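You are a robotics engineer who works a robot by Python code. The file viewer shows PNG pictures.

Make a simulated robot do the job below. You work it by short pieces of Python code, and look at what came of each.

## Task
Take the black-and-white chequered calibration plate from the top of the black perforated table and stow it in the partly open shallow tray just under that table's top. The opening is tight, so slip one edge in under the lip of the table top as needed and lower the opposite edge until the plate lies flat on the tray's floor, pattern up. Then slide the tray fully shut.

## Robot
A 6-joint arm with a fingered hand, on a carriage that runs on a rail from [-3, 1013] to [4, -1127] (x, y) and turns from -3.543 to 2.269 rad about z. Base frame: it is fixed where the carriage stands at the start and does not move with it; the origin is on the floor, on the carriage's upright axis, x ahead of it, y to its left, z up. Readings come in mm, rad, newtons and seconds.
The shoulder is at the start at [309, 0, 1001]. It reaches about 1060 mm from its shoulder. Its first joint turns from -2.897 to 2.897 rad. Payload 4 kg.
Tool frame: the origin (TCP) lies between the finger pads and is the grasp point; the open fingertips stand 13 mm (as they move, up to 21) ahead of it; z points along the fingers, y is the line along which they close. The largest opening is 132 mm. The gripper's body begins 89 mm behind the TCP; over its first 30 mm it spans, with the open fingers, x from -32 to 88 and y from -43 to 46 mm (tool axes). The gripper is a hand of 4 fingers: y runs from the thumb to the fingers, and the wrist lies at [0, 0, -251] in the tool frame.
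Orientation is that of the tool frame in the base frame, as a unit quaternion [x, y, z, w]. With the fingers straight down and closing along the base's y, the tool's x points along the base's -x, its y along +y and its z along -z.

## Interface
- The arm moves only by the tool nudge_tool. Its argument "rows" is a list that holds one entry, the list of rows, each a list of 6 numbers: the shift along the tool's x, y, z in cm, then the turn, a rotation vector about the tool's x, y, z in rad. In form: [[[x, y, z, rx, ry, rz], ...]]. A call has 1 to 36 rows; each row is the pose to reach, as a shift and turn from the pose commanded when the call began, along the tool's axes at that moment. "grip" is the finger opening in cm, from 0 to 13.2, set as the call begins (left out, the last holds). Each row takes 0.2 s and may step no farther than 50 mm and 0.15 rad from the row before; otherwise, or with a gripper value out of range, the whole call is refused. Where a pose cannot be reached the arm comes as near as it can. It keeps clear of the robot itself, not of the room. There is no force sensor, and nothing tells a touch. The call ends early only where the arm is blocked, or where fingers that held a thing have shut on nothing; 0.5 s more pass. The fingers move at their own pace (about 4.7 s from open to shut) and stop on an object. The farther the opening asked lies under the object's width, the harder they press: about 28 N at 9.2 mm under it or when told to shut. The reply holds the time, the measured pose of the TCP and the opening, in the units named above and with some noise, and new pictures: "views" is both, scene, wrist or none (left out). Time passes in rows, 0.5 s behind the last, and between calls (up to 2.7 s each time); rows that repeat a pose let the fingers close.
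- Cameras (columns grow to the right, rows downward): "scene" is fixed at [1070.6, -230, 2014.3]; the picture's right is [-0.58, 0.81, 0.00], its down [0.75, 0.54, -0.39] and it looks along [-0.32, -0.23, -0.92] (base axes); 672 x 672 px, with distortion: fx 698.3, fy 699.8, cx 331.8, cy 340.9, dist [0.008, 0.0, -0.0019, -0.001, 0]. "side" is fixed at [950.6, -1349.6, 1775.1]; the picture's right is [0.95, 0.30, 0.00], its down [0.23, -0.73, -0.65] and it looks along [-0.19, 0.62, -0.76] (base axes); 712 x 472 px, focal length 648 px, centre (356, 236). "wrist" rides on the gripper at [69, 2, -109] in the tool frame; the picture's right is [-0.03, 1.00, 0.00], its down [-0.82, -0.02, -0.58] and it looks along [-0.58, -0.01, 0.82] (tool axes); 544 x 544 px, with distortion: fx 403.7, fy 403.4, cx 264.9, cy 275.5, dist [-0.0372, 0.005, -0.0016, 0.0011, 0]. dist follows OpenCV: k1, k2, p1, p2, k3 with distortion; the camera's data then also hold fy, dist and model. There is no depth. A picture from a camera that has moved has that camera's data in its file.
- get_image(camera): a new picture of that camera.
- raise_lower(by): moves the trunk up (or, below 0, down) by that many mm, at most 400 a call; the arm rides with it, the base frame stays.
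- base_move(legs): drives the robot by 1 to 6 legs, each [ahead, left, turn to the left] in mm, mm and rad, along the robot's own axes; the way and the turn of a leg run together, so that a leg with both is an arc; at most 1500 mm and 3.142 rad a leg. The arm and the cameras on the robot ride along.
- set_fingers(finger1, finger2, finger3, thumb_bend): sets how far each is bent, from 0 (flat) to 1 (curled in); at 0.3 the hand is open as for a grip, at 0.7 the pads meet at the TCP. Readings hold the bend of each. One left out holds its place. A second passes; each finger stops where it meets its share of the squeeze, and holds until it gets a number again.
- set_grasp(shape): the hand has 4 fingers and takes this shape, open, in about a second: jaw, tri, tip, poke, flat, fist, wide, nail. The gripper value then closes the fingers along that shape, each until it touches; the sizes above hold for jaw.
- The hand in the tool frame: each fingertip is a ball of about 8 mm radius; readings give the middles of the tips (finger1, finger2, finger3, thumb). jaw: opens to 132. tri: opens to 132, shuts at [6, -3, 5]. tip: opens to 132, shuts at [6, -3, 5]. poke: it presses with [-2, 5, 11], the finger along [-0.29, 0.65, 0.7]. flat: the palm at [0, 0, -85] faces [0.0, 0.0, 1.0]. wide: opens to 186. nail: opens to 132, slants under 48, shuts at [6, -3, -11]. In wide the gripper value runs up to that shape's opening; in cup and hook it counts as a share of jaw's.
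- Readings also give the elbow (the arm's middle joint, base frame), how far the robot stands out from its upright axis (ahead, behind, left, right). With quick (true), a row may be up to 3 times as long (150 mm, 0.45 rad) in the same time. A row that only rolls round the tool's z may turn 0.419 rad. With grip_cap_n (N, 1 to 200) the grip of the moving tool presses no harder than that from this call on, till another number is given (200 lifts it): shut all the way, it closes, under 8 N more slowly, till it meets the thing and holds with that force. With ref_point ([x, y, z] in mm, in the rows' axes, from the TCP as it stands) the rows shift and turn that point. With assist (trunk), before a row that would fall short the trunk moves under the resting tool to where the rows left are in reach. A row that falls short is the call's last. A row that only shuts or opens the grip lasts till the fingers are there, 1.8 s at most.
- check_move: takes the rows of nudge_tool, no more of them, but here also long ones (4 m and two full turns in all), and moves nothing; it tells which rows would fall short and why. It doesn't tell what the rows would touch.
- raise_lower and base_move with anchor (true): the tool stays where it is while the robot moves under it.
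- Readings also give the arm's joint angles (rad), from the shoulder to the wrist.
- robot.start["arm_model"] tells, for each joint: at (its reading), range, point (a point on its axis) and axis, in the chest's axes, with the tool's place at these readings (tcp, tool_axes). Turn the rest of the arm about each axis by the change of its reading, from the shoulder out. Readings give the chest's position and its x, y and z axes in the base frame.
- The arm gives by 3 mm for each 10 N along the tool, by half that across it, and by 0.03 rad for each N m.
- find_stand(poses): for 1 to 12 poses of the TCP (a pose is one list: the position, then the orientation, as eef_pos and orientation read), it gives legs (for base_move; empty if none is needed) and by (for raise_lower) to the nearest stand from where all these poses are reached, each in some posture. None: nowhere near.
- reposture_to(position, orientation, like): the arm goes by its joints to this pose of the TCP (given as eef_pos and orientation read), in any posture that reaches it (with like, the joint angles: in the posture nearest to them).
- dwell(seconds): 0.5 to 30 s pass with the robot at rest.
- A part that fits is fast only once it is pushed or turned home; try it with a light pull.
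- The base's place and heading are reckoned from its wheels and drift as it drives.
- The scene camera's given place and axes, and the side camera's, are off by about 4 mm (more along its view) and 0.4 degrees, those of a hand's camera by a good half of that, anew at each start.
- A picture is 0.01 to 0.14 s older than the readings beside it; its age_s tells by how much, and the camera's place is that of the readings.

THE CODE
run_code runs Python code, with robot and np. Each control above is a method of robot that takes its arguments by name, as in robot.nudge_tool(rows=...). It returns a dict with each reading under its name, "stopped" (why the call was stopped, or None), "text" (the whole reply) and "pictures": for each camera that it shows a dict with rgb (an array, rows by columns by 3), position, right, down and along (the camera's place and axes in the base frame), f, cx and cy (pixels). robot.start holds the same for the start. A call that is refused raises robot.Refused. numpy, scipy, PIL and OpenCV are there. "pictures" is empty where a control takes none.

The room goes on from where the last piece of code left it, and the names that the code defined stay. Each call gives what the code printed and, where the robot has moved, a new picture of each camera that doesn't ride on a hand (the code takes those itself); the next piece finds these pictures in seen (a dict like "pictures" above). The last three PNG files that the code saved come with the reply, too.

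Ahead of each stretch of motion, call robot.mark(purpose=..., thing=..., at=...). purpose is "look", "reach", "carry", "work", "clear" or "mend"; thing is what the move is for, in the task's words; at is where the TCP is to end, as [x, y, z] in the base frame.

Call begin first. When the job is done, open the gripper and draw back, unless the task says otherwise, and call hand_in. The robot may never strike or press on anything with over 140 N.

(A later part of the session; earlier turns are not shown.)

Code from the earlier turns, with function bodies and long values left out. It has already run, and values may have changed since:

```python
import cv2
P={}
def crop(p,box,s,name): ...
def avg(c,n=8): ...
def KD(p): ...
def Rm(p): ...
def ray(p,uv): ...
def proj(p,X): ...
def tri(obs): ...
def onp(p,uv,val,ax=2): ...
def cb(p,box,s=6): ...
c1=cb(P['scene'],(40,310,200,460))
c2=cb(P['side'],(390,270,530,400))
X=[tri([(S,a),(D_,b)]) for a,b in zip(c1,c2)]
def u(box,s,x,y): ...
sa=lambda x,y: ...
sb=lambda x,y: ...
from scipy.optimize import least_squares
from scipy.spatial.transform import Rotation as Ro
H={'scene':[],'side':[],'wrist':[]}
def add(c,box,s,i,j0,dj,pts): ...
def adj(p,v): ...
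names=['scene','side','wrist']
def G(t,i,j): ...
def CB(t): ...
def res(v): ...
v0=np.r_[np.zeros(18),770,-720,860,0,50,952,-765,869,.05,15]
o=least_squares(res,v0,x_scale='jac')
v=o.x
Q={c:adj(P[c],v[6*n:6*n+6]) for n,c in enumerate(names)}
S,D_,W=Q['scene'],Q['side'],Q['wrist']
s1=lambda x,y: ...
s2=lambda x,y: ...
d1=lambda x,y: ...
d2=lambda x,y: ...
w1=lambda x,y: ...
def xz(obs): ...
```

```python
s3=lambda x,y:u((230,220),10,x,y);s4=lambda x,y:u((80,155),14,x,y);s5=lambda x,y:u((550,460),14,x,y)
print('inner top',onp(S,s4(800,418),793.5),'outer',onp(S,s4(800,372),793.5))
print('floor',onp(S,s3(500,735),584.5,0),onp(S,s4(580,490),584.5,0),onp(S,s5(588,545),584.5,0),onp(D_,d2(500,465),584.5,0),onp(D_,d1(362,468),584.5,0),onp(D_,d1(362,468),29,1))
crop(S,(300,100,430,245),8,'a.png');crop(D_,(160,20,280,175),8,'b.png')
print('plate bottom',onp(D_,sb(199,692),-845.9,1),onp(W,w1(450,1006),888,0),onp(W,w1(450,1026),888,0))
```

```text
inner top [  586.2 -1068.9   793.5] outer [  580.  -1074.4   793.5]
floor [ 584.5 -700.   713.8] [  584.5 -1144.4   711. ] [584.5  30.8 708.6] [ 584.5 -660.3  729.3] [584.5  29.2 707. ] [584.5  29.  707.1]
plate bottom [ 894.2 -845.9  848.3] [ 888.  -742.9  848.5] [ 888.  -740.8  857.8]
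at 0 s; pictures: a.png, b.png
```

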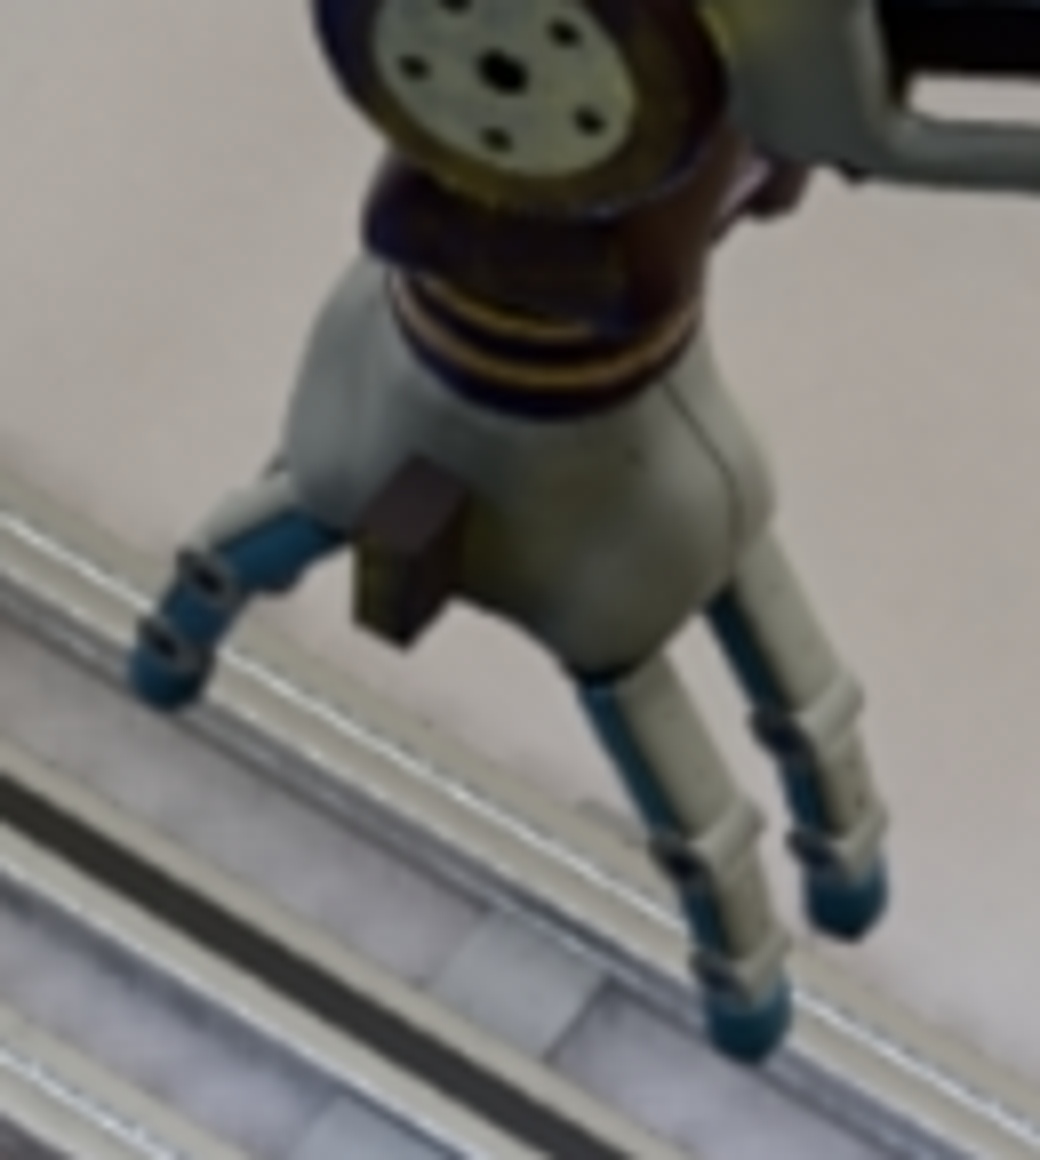

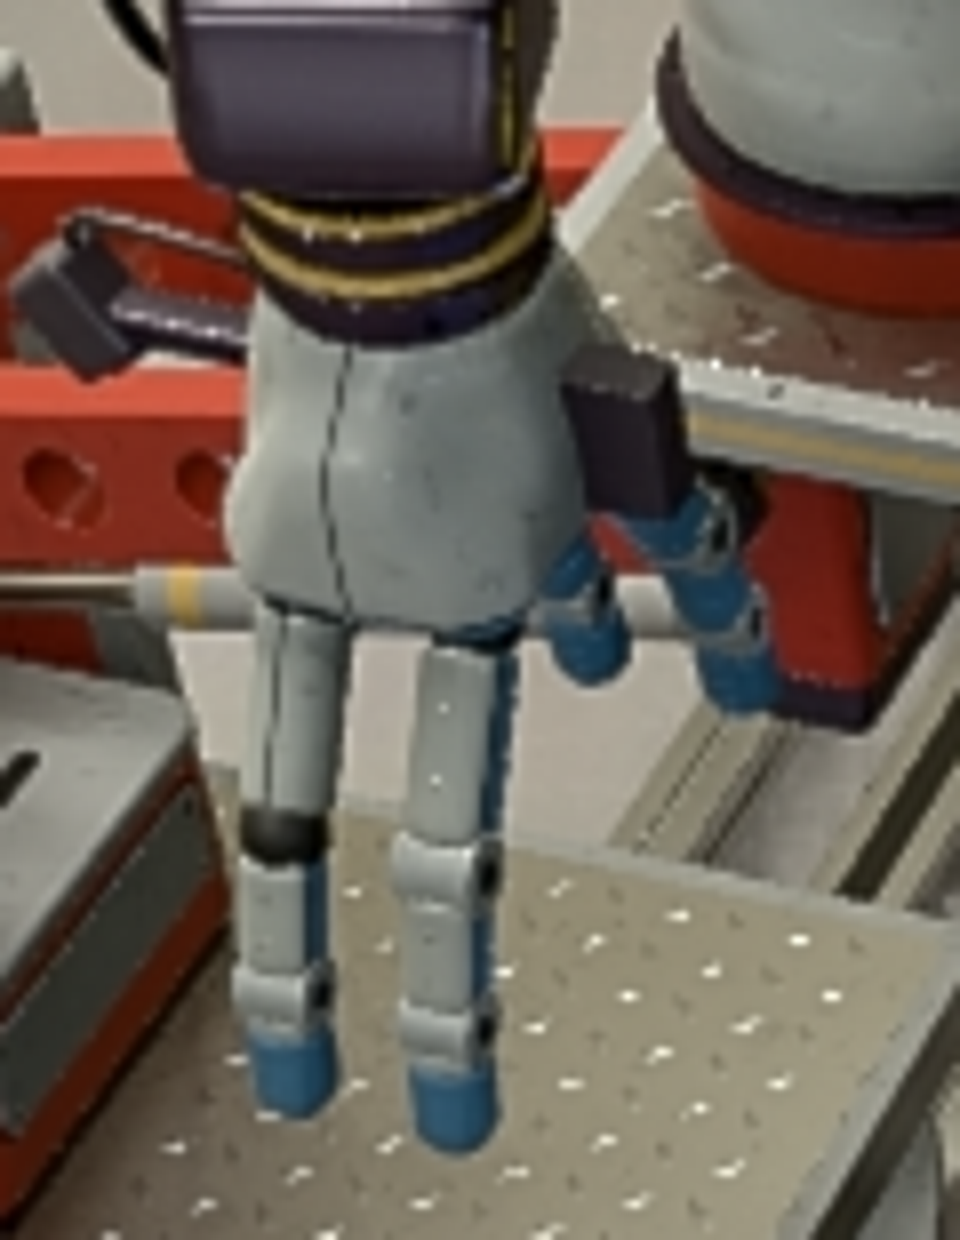

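```python
h1=lambda x,y:u((300,100),8,x,y);h2=lambda x,y:u((160,20),8,x,y)
T0=np.array(robot.start['eef_pos']);R0=Ro.from_quat(robot.start['orientation']).as_matrix()
tl=lambda X:R0.T@(X-T0)
for n,a,b in [('f3 pip',(203,573),(487,875)),('f3 dip',(160,642),(485,1032)),('f2 pip',(675,858),(720,538)),('f2 dip',(712,968),(752,632)),('block top far +y',(440,545),(672,358)),('block top far -y',(395,545),(655,397)),('block bot -y',(355,615),(668,518)),('block bot +y',(405,648),(692,480)),('block top near -y',(422,458),(563,378))]:
    X,e=tri([(S,h1(*a)),(D_,h2(*b))]);print(n,tl(X),e)
tips=np.array(robot.start['fingertips'])@R0.T+T0
print((proj(S,tips)+.5-(300,100))*8);print((proj(D_,tips)+.5-(160,20))*8);print((proj(W,tips)+.5-(0,120))*3,(proj(P['wrist'],tips)+.5-(0,120))*3)
for b in [(10,290),(90,380),(80,215),(140,350)]: print('cam',tl(onp(D_,h2(*b),T0[1]-8,1)))
print('dip wrist',tl(onp(W,w1(1585,203),T0[0]-27,0)),tl(onp(W,w1(108,563),T0[0]+9,0)))
```

```text
f3 pip [-28.5 -60.8 -46.3] [0.6, 0.6]
f3 dip [-27.9 -72.4 -13.3] [0.3, 0.3]
f2 pip [-29.   55.9 -45.5] [0.8, 0.8]
f2 dip [-27.1  66.6 -12.1] [1.3, 1.3]
block top far +y [ -49.5    8.3 -129.1] [2.1, 2.1]
block top far -y [ -50.4   -0.4 -125.2] [0.8, 0.8]
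block bot -y [ -52.8   -7.2 -101.3] [0.6, 0.6]
block bot +y [ -53.1    5.  -101.7] [0.2, 0.2]
block top near -y [ -33.9   -5.8 -129.8] [0.7, 0.7]
[[ 850.3  886.4]
 [ 755.9 1008.3]
 [ 179.8  661.8]
 [ 278.4  550.7]]
[[ 585.5  631.6]
 [ 733.9  662.3]
 [ 452.9 1092.3]
 [ 296.6 1058.3]]
[[1507.5  203.4]
 [1413.6  491. ]
 [ 174.1  518.5]
 [  67.7  238.9]] [[1507.9  203.5]
 [1414.2  491. ]
 [ 175.1  519.4]
 [  68.1  240.7]]
cam [  86.3   -8.  -126.4]
cam [  73.    -8.  -107.7]
cam [  65.3   -8.  -148. ]
cam [  59.3   -8.  -117.7]
dip wrist [ 27.   67.7 -16. ] [ -9.  -69.5 -14.9]
at 0 s; pictures: none, as the robot has not moved
```

```python
for z in [0,20,50,80,100]: print(z,onp(W,w1(160,95),z),onp(W,w1(1512,60),z))
print('front bottom',onp(W,w1(600,190),580.5,0),'handle root',onp(W,w1(787,232),580.5,0),onp(W,w1(1246,222),580.5,0))
print('M top',tri([(S,s1(886,1088)),(D_,d2(1140,245))]),tri([(S,s1(952,1065)),(D_,d2(1095,218))]))
print('platform',tri([(S,s2(1095,375)),(D_,(296,78))]),'base',tri([(S,s2(900,358)),(D_,(237,220))]))
Rdown=Ro.from_quat([0,1,0,0])
yaw=0.0495
Rg=Ro.from_euler('z',yaw-np.pi/2)*Rdown
print(Rg.as_matrix())
Rp=Ro.from_euler('y',-0.3)*Rdown
print(Rp.as_matrix())
po=lambda p,R:list(map(float,p))+list(map(float,R.as_quat()))
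A=[po([945,-755,865],Rg),po([945,-755,930],Rg),po([660,-755,725],Rdown)]
for extra in [[],[po([505,-508,735],Rp),po([680,-508,735],Rp)],[po([505,-540,735],Rp),po([680,-540,735],Rp)],[po([495,-508,735],Rdown),po([680,-508,735],Rp)]]:
    r=robot.find_stand(poses=A+extra);print(r['text'])
im=np.clip((W['rgb']/255.)**.45*255,0,255).astype(np.uint8);crop({'rgb':im},(0,125,544,245),3,'w.png')
```

```text
0 [  752.6 -1195.5     0. ] [752.7  86.1   0. ]
20 [  746.4 -1184.7    20. ] [746.5  74.4  20. ]
50 [  737.2 -1168.5    50. ] [737.3  56.8  50. ]
80 [  727.9 -1152.3    80. ] [728.1  39.3  80. ]
100 [  721.8 -1141.5   100. ] [721.9  27.5 100. ]
front bottom [ 580.5 -660.1  695.8] handle root [ 580.5 -587.7  739.3] [ 580.5 -425.2  739.6]
M top (array([ 874.5, -585.6,  911.4]), [1.1, 1.1]) (array([ 850.5, -571.2,  906.4]), [0.2, 0.2])
platform (array([ 411.8, -131.4,  795. ]), [2.1, 2.1]) base (array([ 201. , -202.3,  274.3]), [6.2, 6.2])
[[-0.  1.  0.]
 [ 1.  0.  0.]
 [ 0.  0. -1.]]
[[-1.   0.   0.3]
 [ 0.   1.   0. ]
 [-0.3  0.  -1. ]]
legs: [[2.1, -671.9, 0.0]]
by: 0.0
legs: [[2.4, -746.9, 0.0]]
by: 100.0
legs: [[2.8, -896.9, 0.0]]
by: 0.0
legs: [[2.6, -821.9, 0.0]]
by: 0.0
at 0 s; pictures: scene, side, w.png
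```

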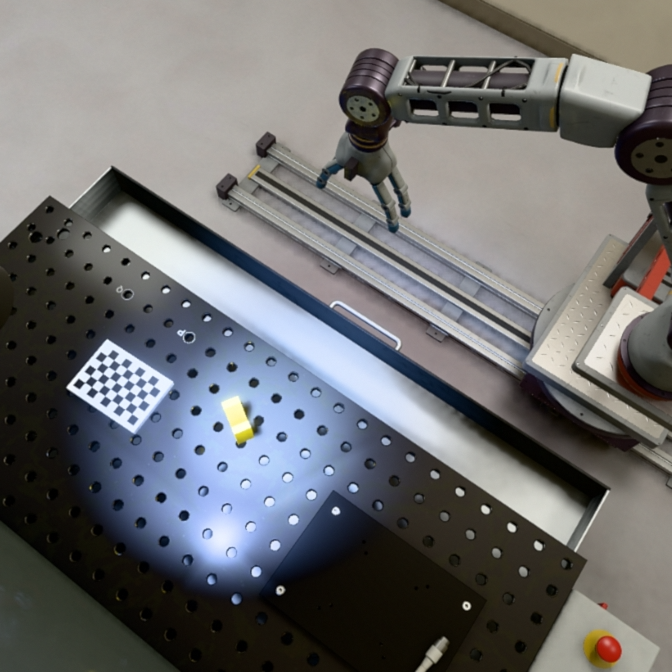

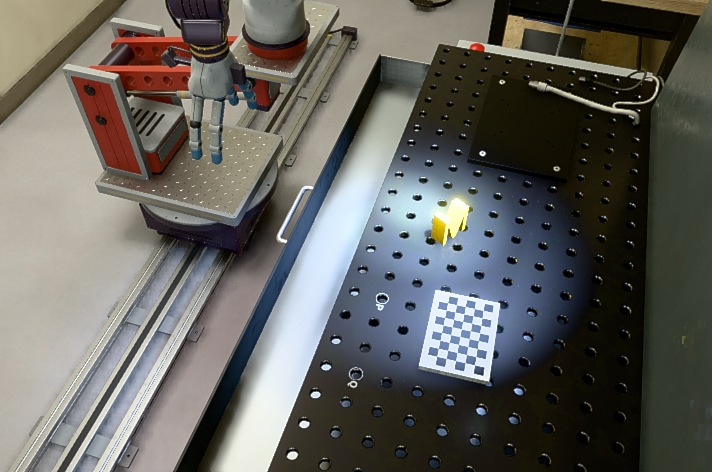

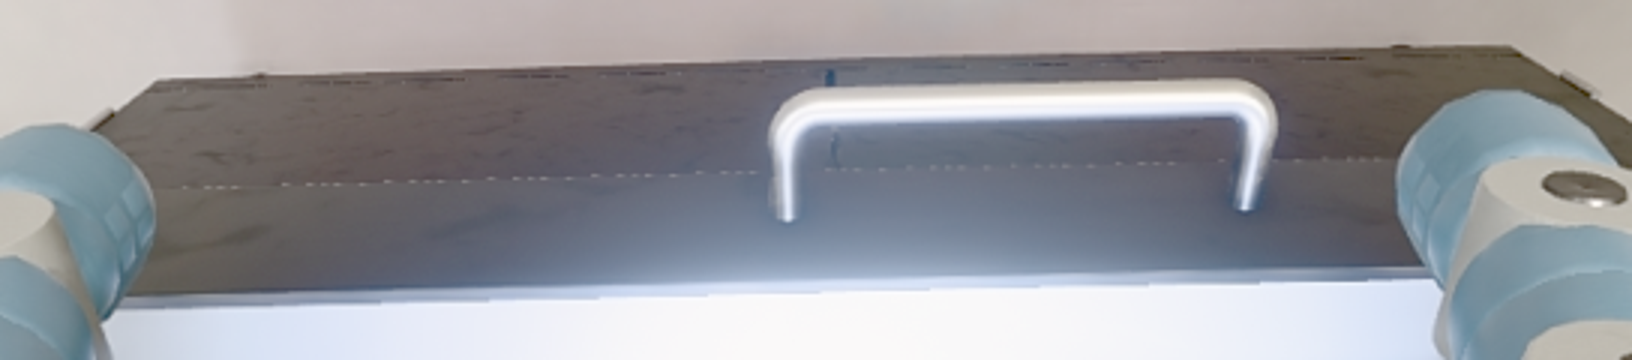

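```python
from scipy.spatial.transform import Slerp
def show(r):
    print({k:r.get(k) for k in ['stopped','t','eef_pos','orientation','gripper_width','bend','fingertips','joint angles','robot x, y, heading','chest position']})
def pose(r): return np.array(r['eef_pos'],float),Ro.from_quat(r['orientation'])
def rows_for(base,wps):
    p0,r0=base
    return [[list(map(float,np.r_[r0.inv().apply(np.array(p)-p0)/10,(r0.inv()*R).as_rotvec()])) for p,R in wps]]
def steps(rows):
    a=np.vstack([np.zeros(6),rows[0]]);d=np.diff(a,axis=0)
    return np.linalg.norm(d[:,:3],axis=1).max()*10,np.linalg.norm(d[:,3:],axis=1).max()
def bez(pts,t):
    pts=[np.array(p,float) for p in pts]
    while len(pts)>1: pts=[a*(1-t)+b*t for a,b in zip(pts[:-1],pts[1:])]
    return pts[0]
ease=lambda t:(lambda s:s*s*(3-2*s))(np.clip(t,0,1))
def sl(a,b,t): return a*Ro.from_rotvec((a.inv()*b).as_rotvec()*t)
robot.mark(purpose='reach',thing='chequered calibration plate',at=[945,-758,866])
r=robot.base_move(legs=[[1.2,-390,0]],anchor=True);show(r)
if not r['stopped']:
    cur=pose(r)
    n=20;hov=np.array([945,-758,915.])
    wps=[(bez([cur[0],[700,-690,1029],[940,-757,1000],hov],ease(k/n)),sl(cur[1],Rg,ease(k/(n-2)))) for k in range(1,n+1)]
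    rows=rows_for(cur,wps);print(steps(rows));print(robot.check_move(rows=rows)['text'])
```

```text
{'stopped': None, 't': 6.5, 'eef_pos': [469.5, -581.4, 1028.3], 'orientation': [0.0, 1.0, 0.0, 0.0], 'gripper_width': 132.0, 'bend': [0.3, 0.3, 0.3, 0.3], 'fingertips': [[18.1, 73.9, 4.7], [-18.3, 74.2, 5.1], [-18.4, -74.0, 5.0], [17.8, -73.8, 5.5]], 'joint angles': [1.049, -0.162, 0.0, 2.234, 0.0, 1.068, -2.62], 'robot x, y, heading': [0.4, -303.2, -0.001], 'chest position': [309.5, -304.4, 999.5]}
(np.float64(47.91243127307247), np.float64(0.1262529873403173))
every row is in reach
fingertips at the last pose, as now bent (base frame): [[1019.0, -736.0, 910.0], [1021.0, -772.0, 910.0], [873.0, -779.0, 910.0], [871.0, -743.0, 910.0]]
at 7 s; pictures: scene, side
```

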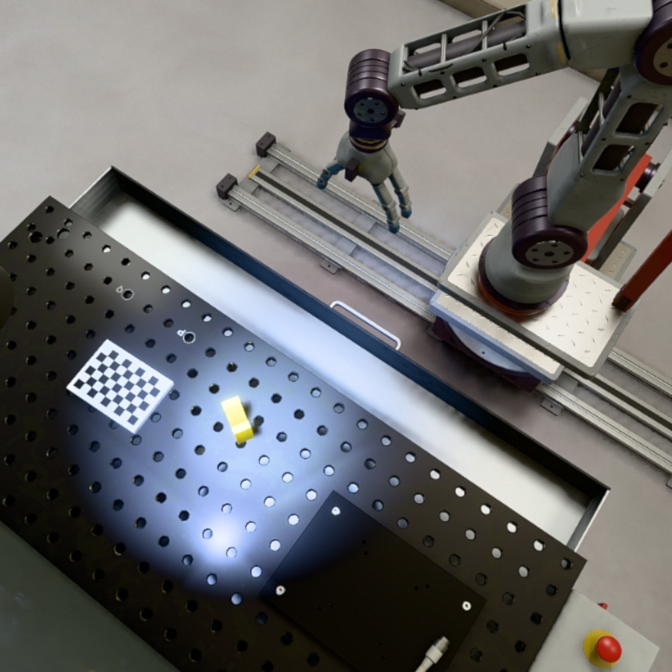

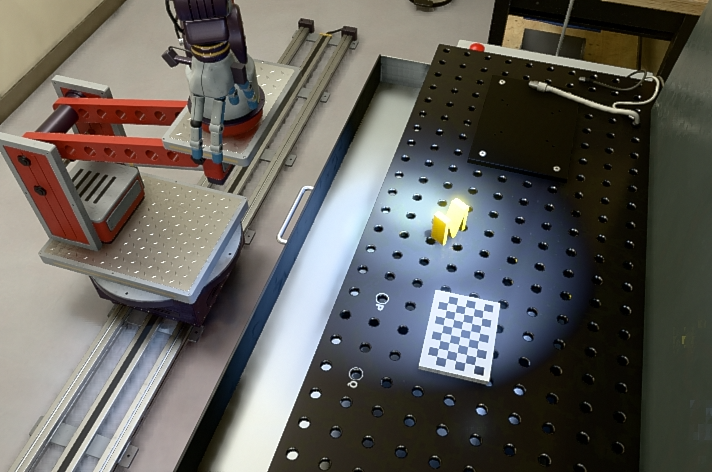

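```python
print(r['text'])
W2=avg('wrist',4)
a=cv2.cvtColor(P['wrist']['rgb'],cv2.COLOR_RGB2GRAY)[370:470,110:400].astype(np.float32);b=cv2.cvtColor(W2['rgb'],cv2.COLOR_RGB2GRAY)[370:470,110:400].astype(np.float32)
print(cv2.phaseCorrelate(a,b),W2['position']-P['wrist']['position'])
print(robot.get_image(camera='wrist').keys())
```

```text
t: 6.5
eef_pos: [469.5, -581.4, 1028.3]
orientation: [0.0, 1.0, 0.0, 0.0]
gripper_width: 132.0
shape: jaw
bend: [0.3, 0.3, 0.3, 0.3]
fingertips: [[18.1, 73.9, 4.7], [-18.3, 74.2, 5.1], [-18.4, -74.0, 5.0], [17.8, -73.8, 5.5]]
joint angles: [1.049, -0.162, 0.0, 2.234, 0.0, 1.068, -2.62]
elbow: [296.0, -279.1, 1423.1]
trunk travel left (down, up): [-315.0, 313.0]
robot x, y, heading: [0.4, -303.2, -0.001]
stands out: [526.0, 300.0, 1548.0, 1053.0]
chest position: [309.5, -304.4, 999.5]
chest axes: [[1.0, 0.0007, 0.0], [-0.0007, 1.0, 0.0001], [0.0, -0.0001, 1.0]]
cut short: leg 1
((-1.2325725488219348, -0.044597653931475634), 0.951954731241862) [-0.3  0.9  0.1]
dict_keys(['stopped', 'text', 'taken', 'pictures'])
at 7 s; pictures: none, as the robot has not moved
```

```python
r=robot.base_move(legs=[[0.4,-105,0]]);show(r);print(r['text'][-120:])
if not r['stopped']:
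    cur=pose(r)
    n=19;hov=np.array([945,-758,910.])
    wps=[(bez([cur[0],[700,-720,1029],[940,-757,995],hov],ease(k/n)),sl(cur[1],Rg,ease(k/(n-1)))) for k in range(1,n+1)]
    rows=rows_for(cur,wps);print(steps(rows));t=robot.check_move(rows=rows)['text'];print(t)
    if t.startswith('every'):
        r=robot.nudge_tool(rows=rows,grip=12.2);show(r);cmd=wps[-1]
        W3=avg('wrist',6);crop(W3,(0,0,544,544),2,'w.png')
```

```text
{'stopped': None, 't': 7.9, 'eef_pos': [470.7, -684.5, 1028.1], 'orientation': [0.0, 1.0, 0.0, 0.0], 'gripper_width': 132.0, 'bend': [0.3, 0.3, 0.3, 0.3], 'fingertips': [[18.1, 73.9, 4.7], [-18.3, 74.2, 5.1], [-18.4, -74.0, 5.0], [17.8, -73.8, 5.5]], 'joint angles': [1.049, -0.162, 0.0, 2.234, 0.0, 1.068, -2.62], 'robot x, y, heading': [0.6, -409.0, 0.002], 'chest position': [309.3, -407.4, 999.8]}
.0, 949.0]
chest position: [309.3, -407.4, 999.8]
chest axes: [[1.0, 0.0006, 0.0], [-0.0006, 1.0, 0.0], [0.0, 0.0, 1.0]]
(np.float64(47.780399335036144), np.float64(0.1262529873403173))
every row is in reach
fingertips at the last pose, as now bent (base frame): [[1018.0, -736.0, 905.0], [1020.0, -772.0, 905.0], [872.0, -780.0, 905.0], [870.0, -744.0, 905.0]]
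{'stopped': None, 't': 12.0, 'eef_pos': [944.7, -760.8, 909.7], 'orientation': [0.689, 0.725, -0.002, 0.0], 'gripper_width': 121.5, 'bend': [0.33, 0.33, 0.33, 0.34], 'fingertips': [[18.5, 69.4, 5.1], [-17.6, 68.9, 5.2], [-18.2, -68.7, 4.7], [18.2, -68.7, 4.9]], 'joint angles': [0.504, 0.892, 0.0, 0.983, -0.003, 1.269, -0.555], 'robot x, y, heading': [3.8, -410.2, -0.0], 'chest position': [309.8, -410.0, 999.7]}
at 12 s; pictures: scene, side, w.png
```

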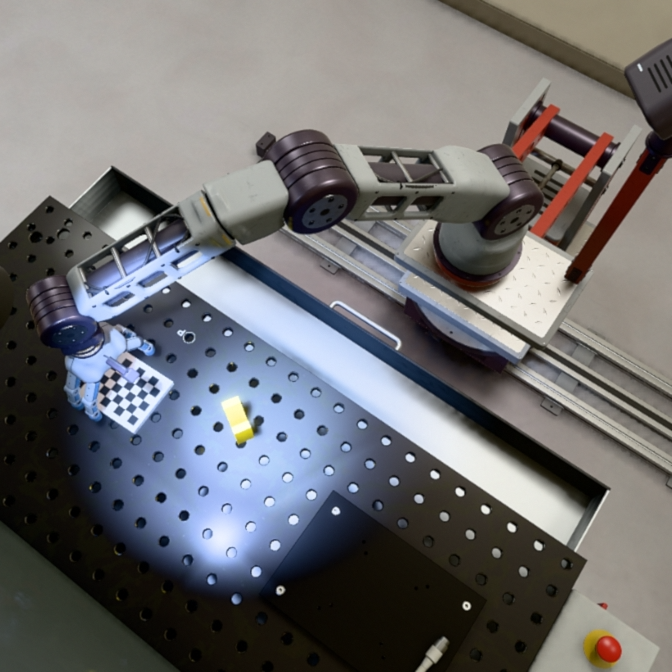

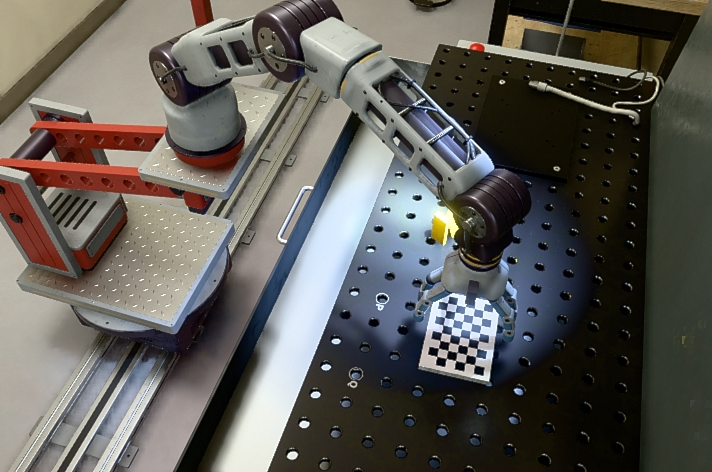

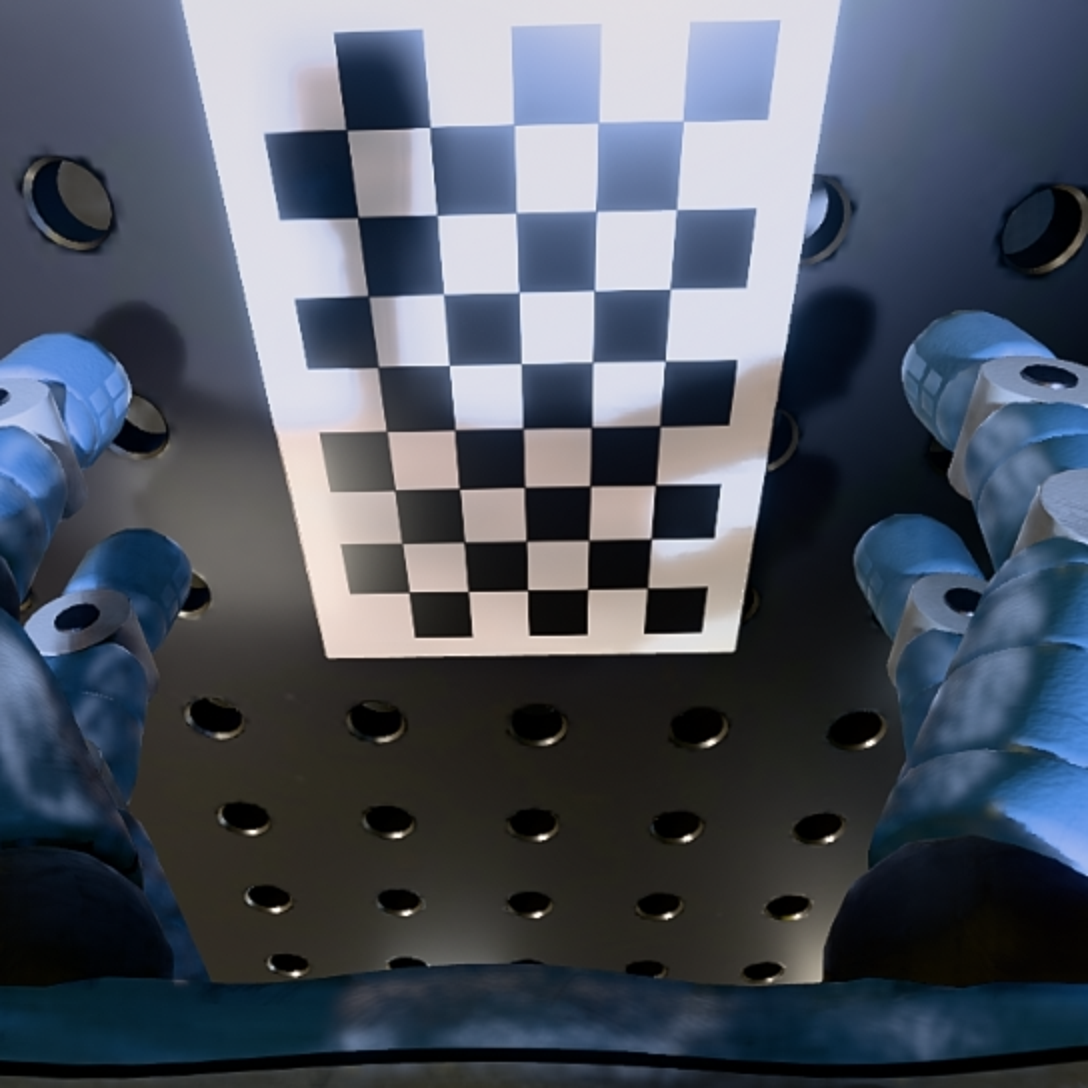

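```python
def cbw(p):
    g=cv2.cvtColor(p['rgb'],cv2.COLOR_RGB2GRAY)
    ok,c=cv2.findChessboardCornersSB(g,(5,8),flags=cv2.CALIB_CB_EXHAUSTIVE|cv2.CALIB_CB_ACCURACY)
    if not ok: return None
    c=c[:,0].astype(float)
    return c if c[0,1]<c[-1,1] else c[::-1]
c3=cbw(W3);print(c3[[0,4,39]])
w2=lambda x,y:u((0,0),2,x,y)
H3=[(2,0,w2(69,202)),(6,0,w2(1047,228))]+[(2+k,-3,w2(*p)) for k,p in enumerate([(215,718),(376,721),(538,724),(699,728),(858,731)])]+[(2+k,-4,w2(*p)) for k,p in enumerate([(245,818),(388,822),(533,824),(677,827),(819,829)])]+[(2+k,-5,w2(*p)) for k,p in enumerate([(269,898),(399,902),(530,904),(660,906),(789,908)])]
Rz90=Ro.from_euler('z',yaw-np.pi/2)
def W3adj(v): return adj(W3,np.r_[Rz90.apply(v[12:15])+v[28:31],Rz90.apply(v[15:18])+v[31:34]])
def res2(v):
    q=W3adj(v);t=v[18:23]
    return np.r_[res(v[:28]),v[28:31]/[2,5,.5],v[31:34]/.0015,(v[22]-50)/.03,(v[27]-15)/.01,((proj(q,CB(v[23:28]))-c3)/.5).ravel(),((proj(q,[G(t,i,j) for i,j,_ in H3])-np.array([h[2] for h in H3]))/1.).ravel()]
o=least_squares(res2,np.r_[v[:28],np.zeros(6)],x_scale='jac');v2=o.x
np.set_printoptions(precision=4,suppress=True)
print(v2[:18].reshape(3,6),v2[18:23],v2[23:28],v2[28:],np.sqrt(np.mean(o.fun**2)),np.abs(o.fun[-34:]).max())
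print(np.sqrt(np.diag(np.linalg.inv(o.jac.T@o.jac)))[18:28])
obj=CB([0,0,0,0,15.])
def pnp(p,c):
    K,D=KD(p);ok,rv,tv=cv2.solvePnP(obj,c,K,D)
    R=Rm(p).T@cv2.Rodrigues(rv)[0];return Rm(p).T@tv[:,0]+p['position'],Ro.from_matrix(R)
pp,pr=pnp(W3,c3);print('raw pnp',pp,pr.as_rotvec())
q=W3adj(v2);np.set_printoptions(precision=1,suppress=True)
for a in [(327,658),(736,651),(183,2),(841,2)]: print(onp(q,w2(*a),v2[25]),onp(W3,w2(*a),pp[2]))
T,R=pose(r);tips=R.apply(r['fingertips'])+T;print((proj(W3,tips)+.5)*2, W3['position'],R.inv().apply(W3['position']-T))
```

```text
[[172.9  64.6]
 [341.1  61.2]
 [323.4 293.8]]
[[-2.3663 -0.0317  6.3837  0.0033  0.006  -0.0043]
 [-0.676   1.0797 -5.573  -0.0062 -0.0015 -0.0003]
 [ 0.5748  0.7804 -0.2452  0.0001 -0.0005  0.001 ]] [ 752.9248 -732.0041  847.2855   -0.0005   49.9869] [ 946.077  -767.3914  859.2705    0.0489   15.0016] [ 1.1009 -3.3722 -0.8512  0.0005 -0.0001 -0.0022] 0.4220718802615451 1.0793644783216223
[1.2108 1.2098 1.4055 0.0019 0.0269 1.2166 1.3396 1.3769 0.0021 0.0091]
raw pnp [ 944.227  -763.456   860.4418] [0.0006 0.0014 0.05  ]
[ 894.8 -844.5  859.3] [ 893.1 -840.6  860.4]
[1004.5 -838.7  859.3] [1002.7 -834.7  860.4]
[ 887.9 -697.2  859.3] [ 886.  -693.4  860.4]
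[ 997.4 -694.6  859.3] [ 995.5 -690.7  860.4]
[[967.2 383. ]
 [907.4 570.3]
 [150.5 588.5]
 [ 83.8 405.1]] [ 944.7 -690.4 1020.6] [  70.     3.3 -111.1]
at 12 s; pictures: none, as the robot has not moved
```

```python
g=cmd[0]+cmd[1].apply([6.5,-0.7,48.6])
n=6
wps=[(np.r_[cmd[0][:2]+(g-cmd[0])[:2]*ease(k/4),cmd[0][2]+(g-cmd[0])[2]*ease(k/n)],Rg) for k in range(1,n+1)]
robot.mark(purpose='reach',thing='chequered calibration plate',at=list(map(float,g)))
r=robot.nudge_tool(rows=rows_for(cmd,wps));show(r);cmd=wps[-1]
W4=avg('wrist',2)
if not r['stopped']:
    r=robot.nudge_tool(rows=[[[0,0,0,0,0,0]]],grip=9.9);show(r)
W5=avg('wrist',4);crop(W5,(0,0,544,544),2,'w.png')
CAMT=np.array([69,3.2,-109.2]);RC=(Rm(P['wrist'])@R0)  # camera axes in tool frame
def plate_in_tool(p):
    q=dict(p);q['position']=CAMT;q['right'],q['down'],q['along']=RC
    g=cv2.cvtColor(p['rgb'],cv2.COLOR_RGB2GRAY)
    for m in (8,7,6,5):
        ok,c=cv2.findChessboardCornersSB(g,(5,m),flags=cv2.CALIB_CB_EXHAUSTIVE|cv2.CALIB_CB_ACCURACY)
        if ok:break
    if not ok:return None
    c=c[:,0].astype(float);c=c if c[0,1]<c[-1,1] else c[::-1]
    K,D=KD(p);ok,rv,tv=cv2.solvePnP(obj[-5*m:],c,K,D)
    R=RC.T@cv2.Rodrigues(rv)[0]
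    return m,RC.T@tv[:,0]+CAMT,np.degrees(Ro.from_matrix(R@np.array([[0,1,0],[1,0,0],[0,0,-1.]])).as_rotvec())
for w in (W3,W4,W5):print(plate_in_tool(w))
crop(avg('side',4),(390,250,540,400),7,'b.png')
```

```text
{'stopped': None, 't': 13.5, 'eef_pos': [944.9, -752.7, 862.0], 'orientation': [0.689, 0.725, -0.001, 0.0], 'gripper_width': 121.5, 'bend': [0.33, 0.33, 0.33, 0.34], 'fingertips': [[18.5, 69.4, 5.1], [-17.6, 68.9, 5.2], [-18.2, -68.7, 4.7], [18.2, -68.7, 4.9]], 'joint angles': [0.497, 0.915, 0.0, 1.066, -0.003, 1.161, -0.548], 'robot x, y, heading': [3.8, -410.2, -0.0], 'chest position': [309.6, -410.0, 999.9]}
{'stopped': None, 't': 14.6, 'eef_pos': [943.5, -752.6, 863.0], 'orientation': [0.688, 0.725, -0.002, 0.001], 'gripper_width': 105.3, 'bend': [0.39, 0.39, 0.39, 0.39], 'fingertips': [[17.8, 58.9, 6.3], [-18.6, 59.7, 6.5], [-18.2, -60.2, 6.4], [17.4, -59.1, 5.9]], 'joint angles': [0.497, 0.915, 0.0, 1.065, -0.003, 1.162, -0.546], 'robot x, y, heading': [3.8, -410.2, -0.0], 'chest position': [309.6, -410.0, 999.8]}
(8, array([-3.8, -0.4, 51. ]), array([-0.2,  0.1,  0.2]))
(8, array([-10.8,   0.1,   4. ]), array([-0.1, -0.1,  0.3]))
(8, array([-11. ,  -0.6,   5.4]), array([-0. , -0. ,  0.3]))
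at 15 s; pictures: scene, side, w.png, b.png
```

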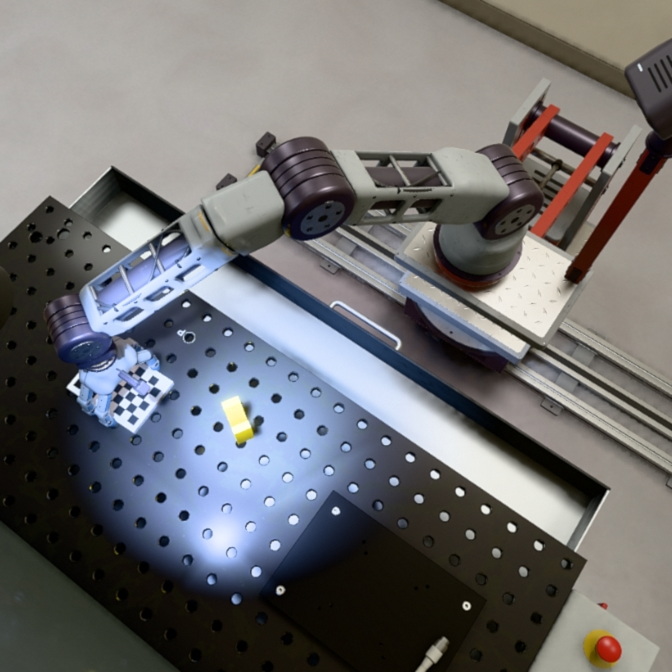

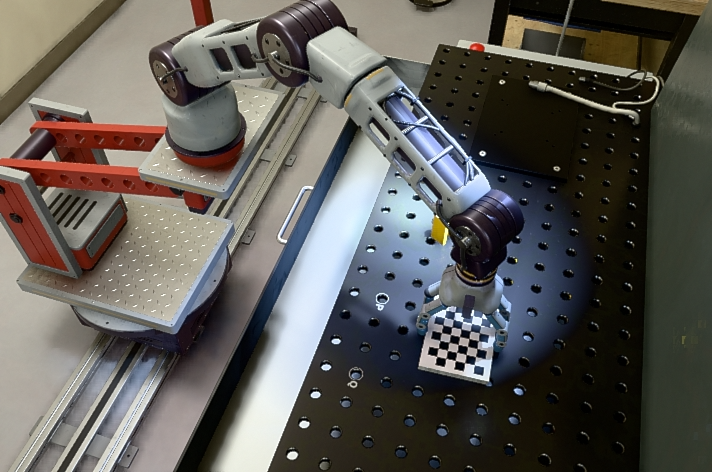

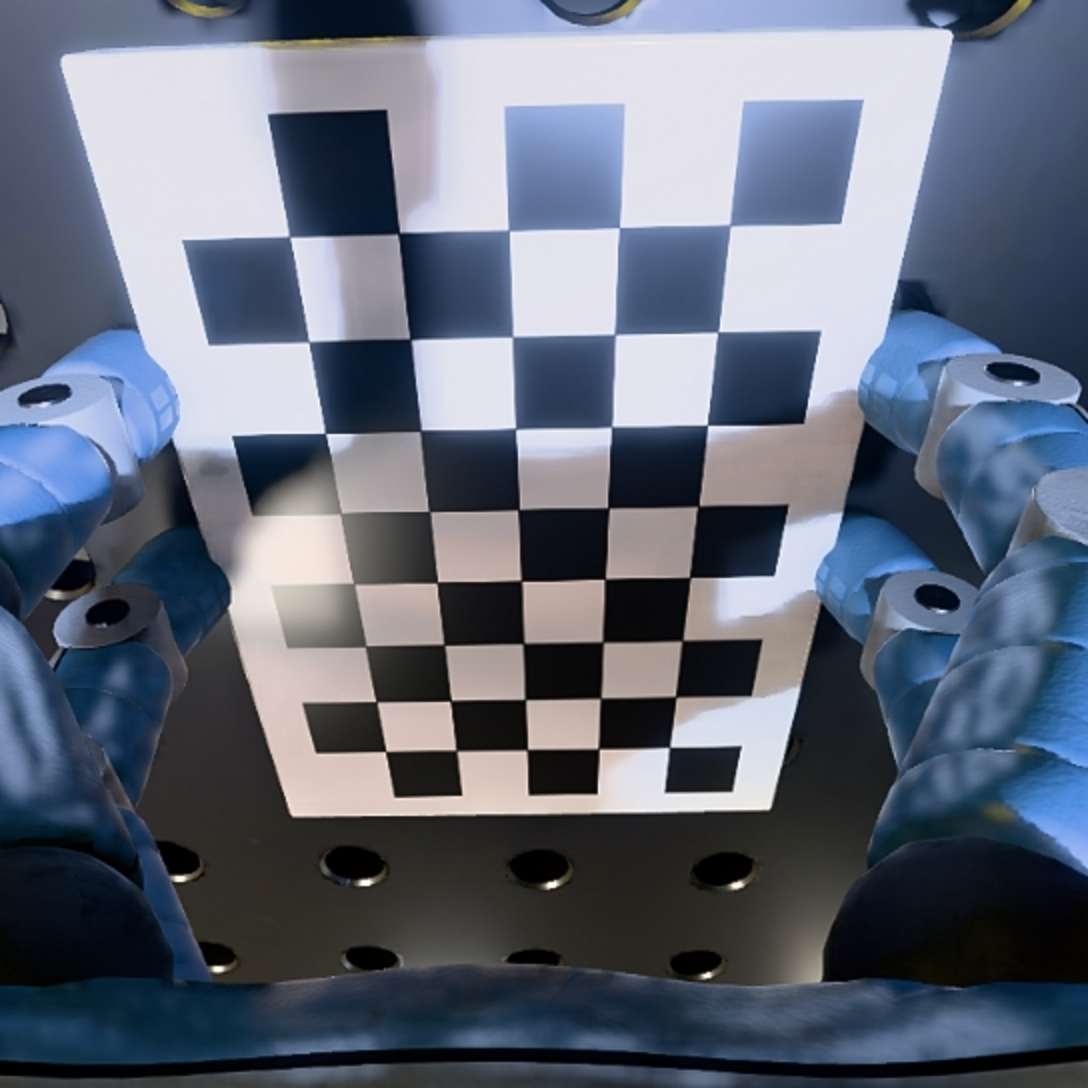

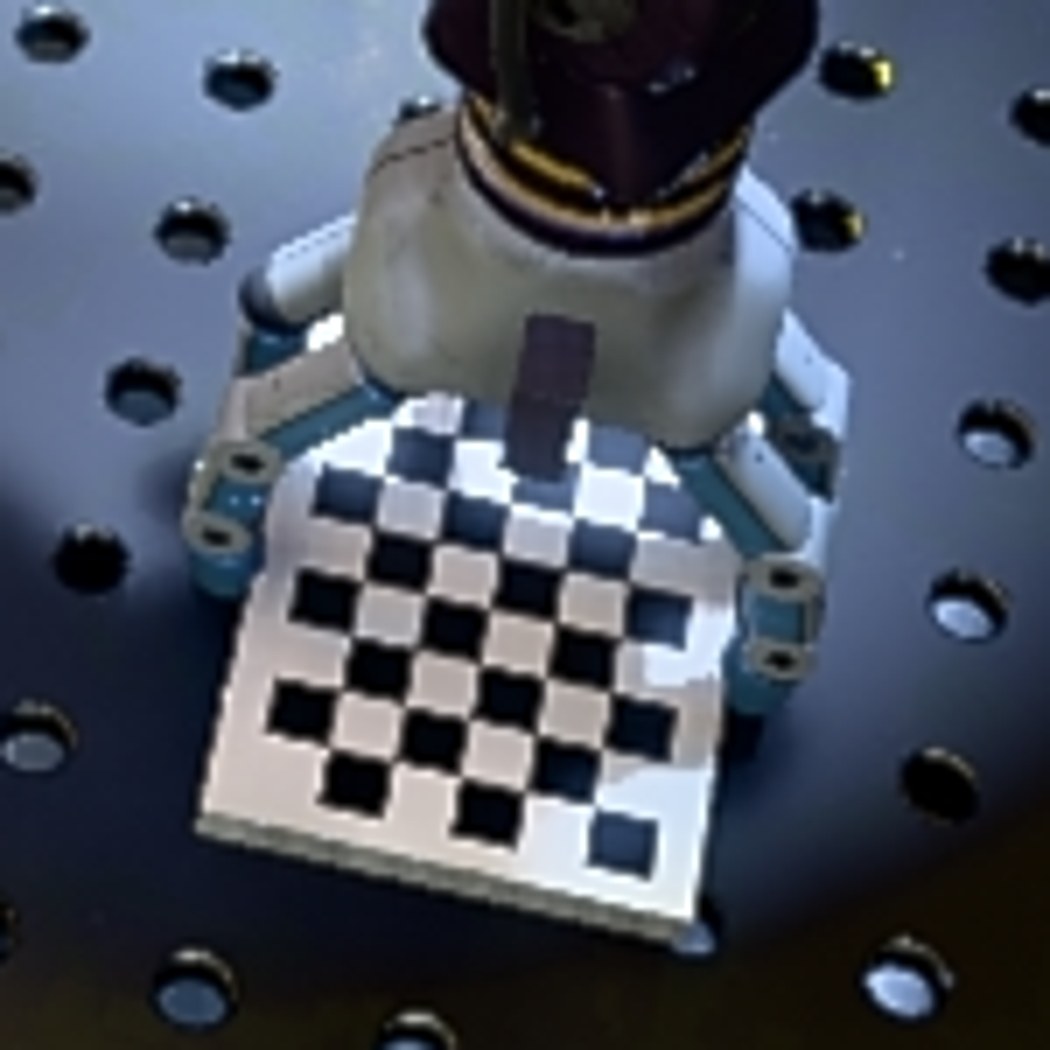

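```python
Y=-757.
Rt=lambda deg:Ro.from_euler('y',np.radians(deg))*Ro.from_euler('z',0.004)*Rdown
robot.mark(purpose='carry',thing='chequered calibration plate',at=[661,Y,728])
wps=[(cmd[0]+[0,0,d],Rg) for d in (3,8,15,22)]
r=robot.nudge_tool(rows=rows_for(cmd,wps),views='wrist');show(r);cmd=wps[-1]
W6=r['pictures']['wrist'];pt=plate_in_tool(W6);print(pt)
if pt and not r['stopped'] and pt[1][2]<6.8 and np.abs(pt[2]).max()<2:
    n=19;end=np.array([636,Y,885.])
    wps=[]
    for k in range(1,n+1):
        s=ease(k/n)
        wps.append((bez([cmd[0],cmd[0]+[-20,0,45],[660,Y,955],end],s),Ro.from_euler('y',np.radians(15*ease((k/n-.45)/.55)))*sl(Rg,Rt(0),s)))
    cor=np.array([[x,y,15.5] for x in(64,-86) for y in(-55,55)])
    print([round((R.apply(cor)+p)[:,2].min()) for p,R in wps])
    rows=rows_for(cmd,wps);print(steps(rows));t=robot.check_move(rows=rows)['text'];print(t)
    if t.startswith('every'):
        r=robot.nudge_tool(rows=rows);show(r);cmd=wps[-1]
        W6=avg('wrist',4);print(plate_in_tool(W6))
crop(W6,(0,0,544,544),2,'w.png')
```

```text
{'stopped': None, 't': 15.9, 'eef_pos': [943.3, -752.1, 883.5], 'orientation': [0.688, 0.725, -0.001, -0.001], 'gripper_width': 105.6, 'bend': [0.38, 0.38, 0.39, 0.39], 'fingertips': [[17.8, 58.9, 6.3], [-18.6, 59.7, 6.5], [-18.2, -60.2, 6.4], [17.6, -59.7, 6.1]], 'joint angles': [0.497, 0.897, 0.0, 1.045, -0.003, 1.201, -0.548], 'robot x, y, heading': [3.8, -410.2, -0.0], 'chest position': [309.8, -410.0, 999.7]}
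(8, array([-10.9,  -0.6,   5.6]), array([-0.2, -0.3,  0.3]))
[869, 872, 877, 882, 889, 896, 902, 907, 911, 911, 908, 902, 894, 884, 874, 864, 855, 850, 848]
(np.float64(33.82216125672973), np.float64(0.12122330240278532))
every row is in reach
fingertips at the last pose, as now bent (base frame): [[617.0, -698.0, 884.0], [651.0, -697.0, 875.0], [652.0, -817.0, 875.0], [617.0, -818.0, 884.0]]
{'stopped': None, 't': 19.9, 'eef_pos': [635.5, -758.5, 885.0], 'orientation': [-0.002, 0.991, -0.001, -0.131], 'gripper_width': 105.6, 'bend': [0.38, 0.38, 0.39, 0.39], 'fingertips': [[17.8, 58.9, 6.3], [-18.6, 59.7, 6.5], [-18.2, -60.2, 6.4], [17.6, -59.7, 6.1]], 'joint angles': [0.73, 0.466, 0.0, 1.876, -0.209, 1.005, -2.173], 'robot x, y, heading': [3.8, -410.2, -0.0], 'chest position': [309.7, -410.0, 999.8]}
(7, array([-9.6, -0.5,  4.3]), array([ 0.9, -0.3,  0.1]))
at 20 s; pictures: scene, side, w.png
```

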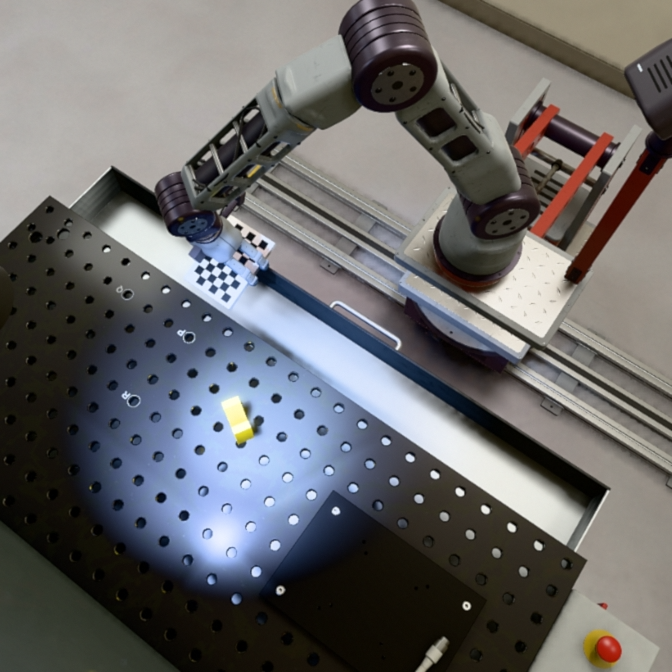

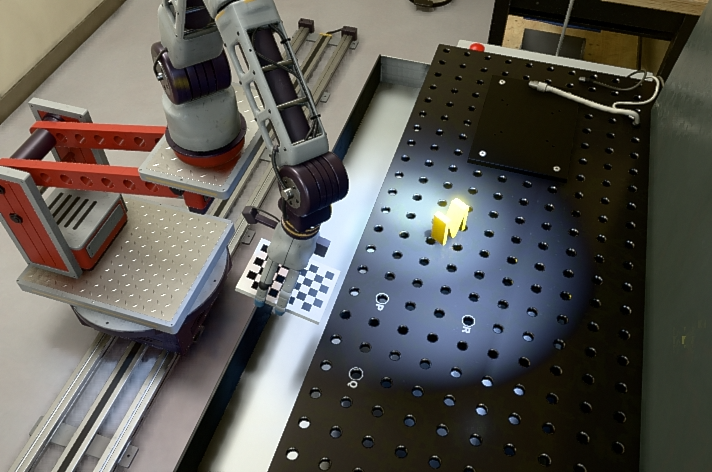

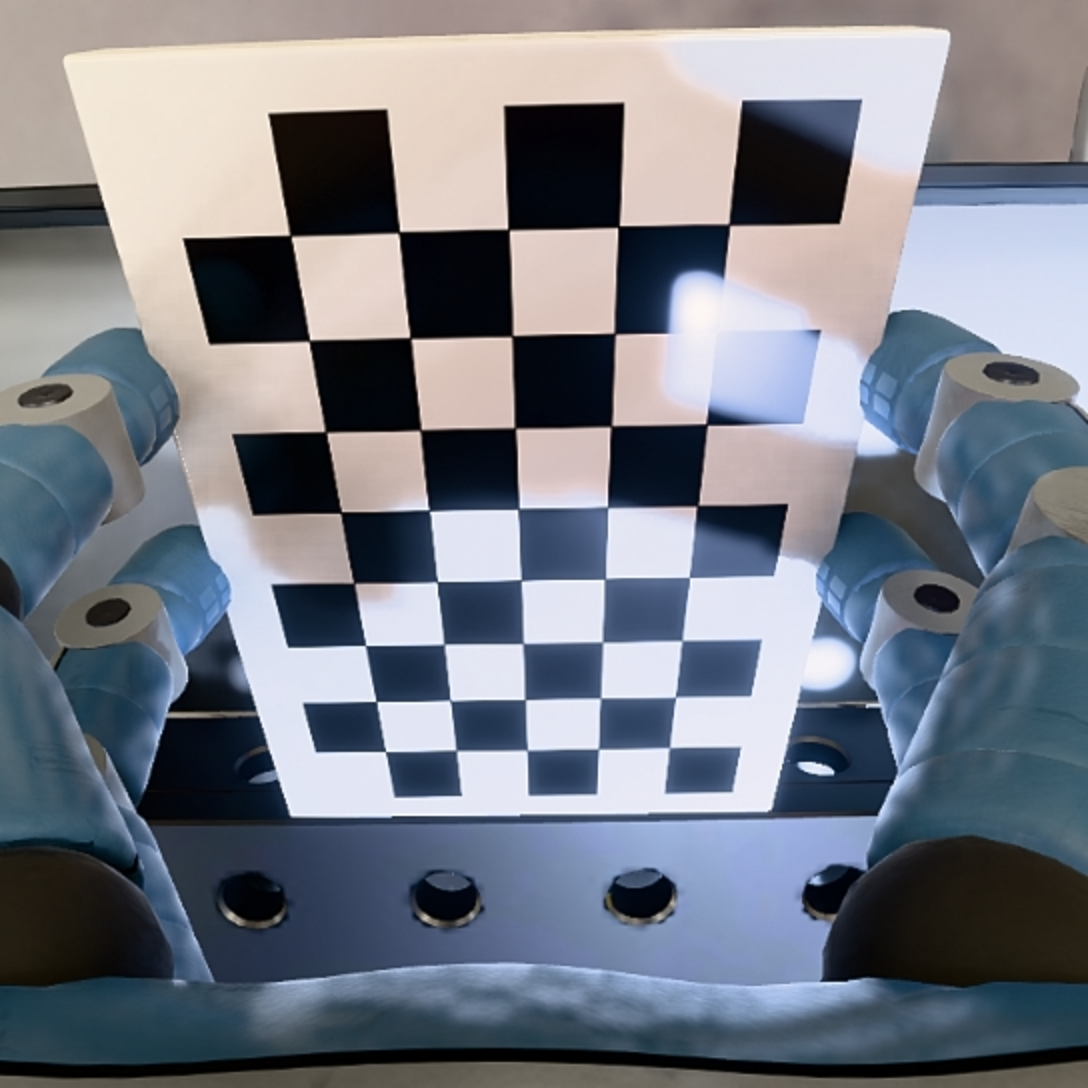

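```python
def camat(p,T,R):
    q=dict(p);q['position']=T+R.apply(CAMT);q['right'],q['down'],q['along']=R.apply(RC);return q
q=camat(W6,*pose(r));print(q['position'],W6['position'],q['along']*1000,W6['along']*1000)
print('wall outer',onp(q,w2(1000,163),795),onp(q,w2(40,186),795),'inner',onp(q,w2(1000,184),795),onp(q,w2(40,208),795))
print('floor',xz([(q,w2(1000,204)),(S,s3(500,735))]),onp(q,w2(1000,204),713))
print('table edge',onp(q,w2(820,819),848.7),onp(q,w2(200,824),848.7),'lip',onp(q,w2(840,704),726.8,0))
print('holes',[onp(q,w2(*a),848.7) for a in [(253,899),(447,898),(641,896)]])
# light spot seen in first and present wrist picture
Wq=adj(P['wrist'],v2[12:18])
for a in [(429,575),(557,573),(686,570)]: print(tri([(q,w2(826,664)),(P['wrist'],w1(*a))]))
from scipy.interpolate import PchipInterpolator as PC
key=np.array([[0,636,885,15],[2,636,868,15],[5,637.5,828,15],[7,646,812,15],[9,658,801,13],[11,661,783,7.5],[13,661,760,2.8],[15,661,744,1.2],[16,661,741,1.]])
f=PC(key[:,0],key[:,1:])
def rect(x0,x1,z0,z1):
    t=np.linspace(0,1,150);return np.vstack([np.c_[x0+(x1-x0)*t,0*t,z+0*t] for z in(z0,z1)]+[np.c_[x+0*t,0*t,z0+(z1-z0)*t] for x in(x0,x1)])
parts={'plate':rect(-85.5,64.5,5.5,15.5),'block':rect(-54,-30,-130,-101),'body':rect(-36,36,-138,-85),'cam':rect(55,88,-148,-100)}
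def dist(X,x0,x1,z0,z1): return np.hypot(np.maximum(0,np.maximum(x0-X[:,0],X[:,0]-x1)),np.maximum(0,np.maximum(z0-X[:,2],X[:,2]-z1))).min()
for t in np.arange(0,16.1,1):
    x,z,a=f(t);o=[]
    for k,X in parts.items():
        X=Rt(a).apply(X)+[x,0,z];o+=[dist(X,726.8,1200,798.5,848.7),dist(X,579.5,585.5,696,795)]
    print(t,f(t),np.array(o))
```

```text
[ 597.2 -755.3 1008.4] [ 598.3 -755.3 1008.3] [ 345.4  -14.6 -938.3] [ 344.5  -15.  -938.7]
wall outer [ 577.9 -643.1  795. ] [ 577.3 -877.7  795. ] inner [ 582.6 -642.3  795. ] [ 582.4 -878.8  795. ]
floor (array([583.1, 710. ]), array([0., 0.])) [ 583.2 -597.8  713. ]
table edge [ 726.3 -689.4  848.7] [ 725.6 -840.5  848.7] lip [ 726.8 -665.9  795.2]
holes [array([ 749.2, -830.9,  848.7]), array([ 749.1, -781.1,  848.7]), array([ 749.1, -732.1,  848.7])]
(array([ 665.6, -701.1,  848.6]), [17.0, 17.0])
(array([ 704.4, -675.7,  791.7]), [9.8, 9.8])
(array([ 756.9, -640. ,  714.4]), [0.0, 0.0])
0.0 [636. 885.  15.] [ 11.6  84.5 120.5 208.5 114.3 185.  188.6 202.2]
1.0 [636.  877.4  15. ] [  9.7  77.2 113.  202.  107.1 177.7 182.8 194.6]
2.0 [636. 868.  15.] [  9.6  68.1 103.6 194.1  98.2 168.6 175.7 185.3]
3.0 [636.2 855.3  15. ] [  9.5  55.8  91.  183.6  86.3 156.3 166.4 172.7]
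4.0 [636.7 840.5  15. ] [  8.9  41.7  76.3 172.   72.7 142.2 155.9 158.1]
5.0 [637.5 828.   15. ] [  8.1  29.8  63.8 162.9  61.4 130.5 147.3 145.9]
6.0 [640.7 819.2  15. ] [  8.4  22.1  54.6 158.6  52.2 123.1 139.5 137.9]
7.0 [646. 812.  15.] [ 13.4  16.6  46.9 157.4  43.4 118.5 131.  132.1]
8.0 [652.6 806.6  14.4] [ 16.1  12.4  42.3 158.4  36.2 115.9 123.3 127.9]
9.0 [658. 801.  13.] [ 18.5   8.2  38.6 158.2  30.7 112.2 117.6 122.2]
10.0 [660.1 792.8  10.5] [ 23.3   8.4  33.6 153.   26.4 103.6 115.2 111.5]
11.0 [661.  783.    7.5] [ 29.5   9.5  27.4 145.3  23.5  92.3 114.7  98. ]
12.0 [661.  771.3   4.8] [ 38.1   9.9  19.1 136.1  23.2  79.3 115.4  82.8]
13.0 [661.  760.    2.8] [ 47.2  10.3  11.8 127.8  25.4  67.7 116.7  68.7]
14.0 [661.  750.7   1.8] [ 55.3  10.6   8.8 122.1  26.7  59.3 117.7  58. ]
15.0 [661.  744.    1.2] [ 61.4  10.7   9.6 118.4  27.6  54.  118.6  50.6]
16.0 [661. 741.   1.] [ 64.1  10.7   9.9 116.9  27.9  51.8 118.9  47.3]
at 20 s; pictures: none, as the robot has not moved
```

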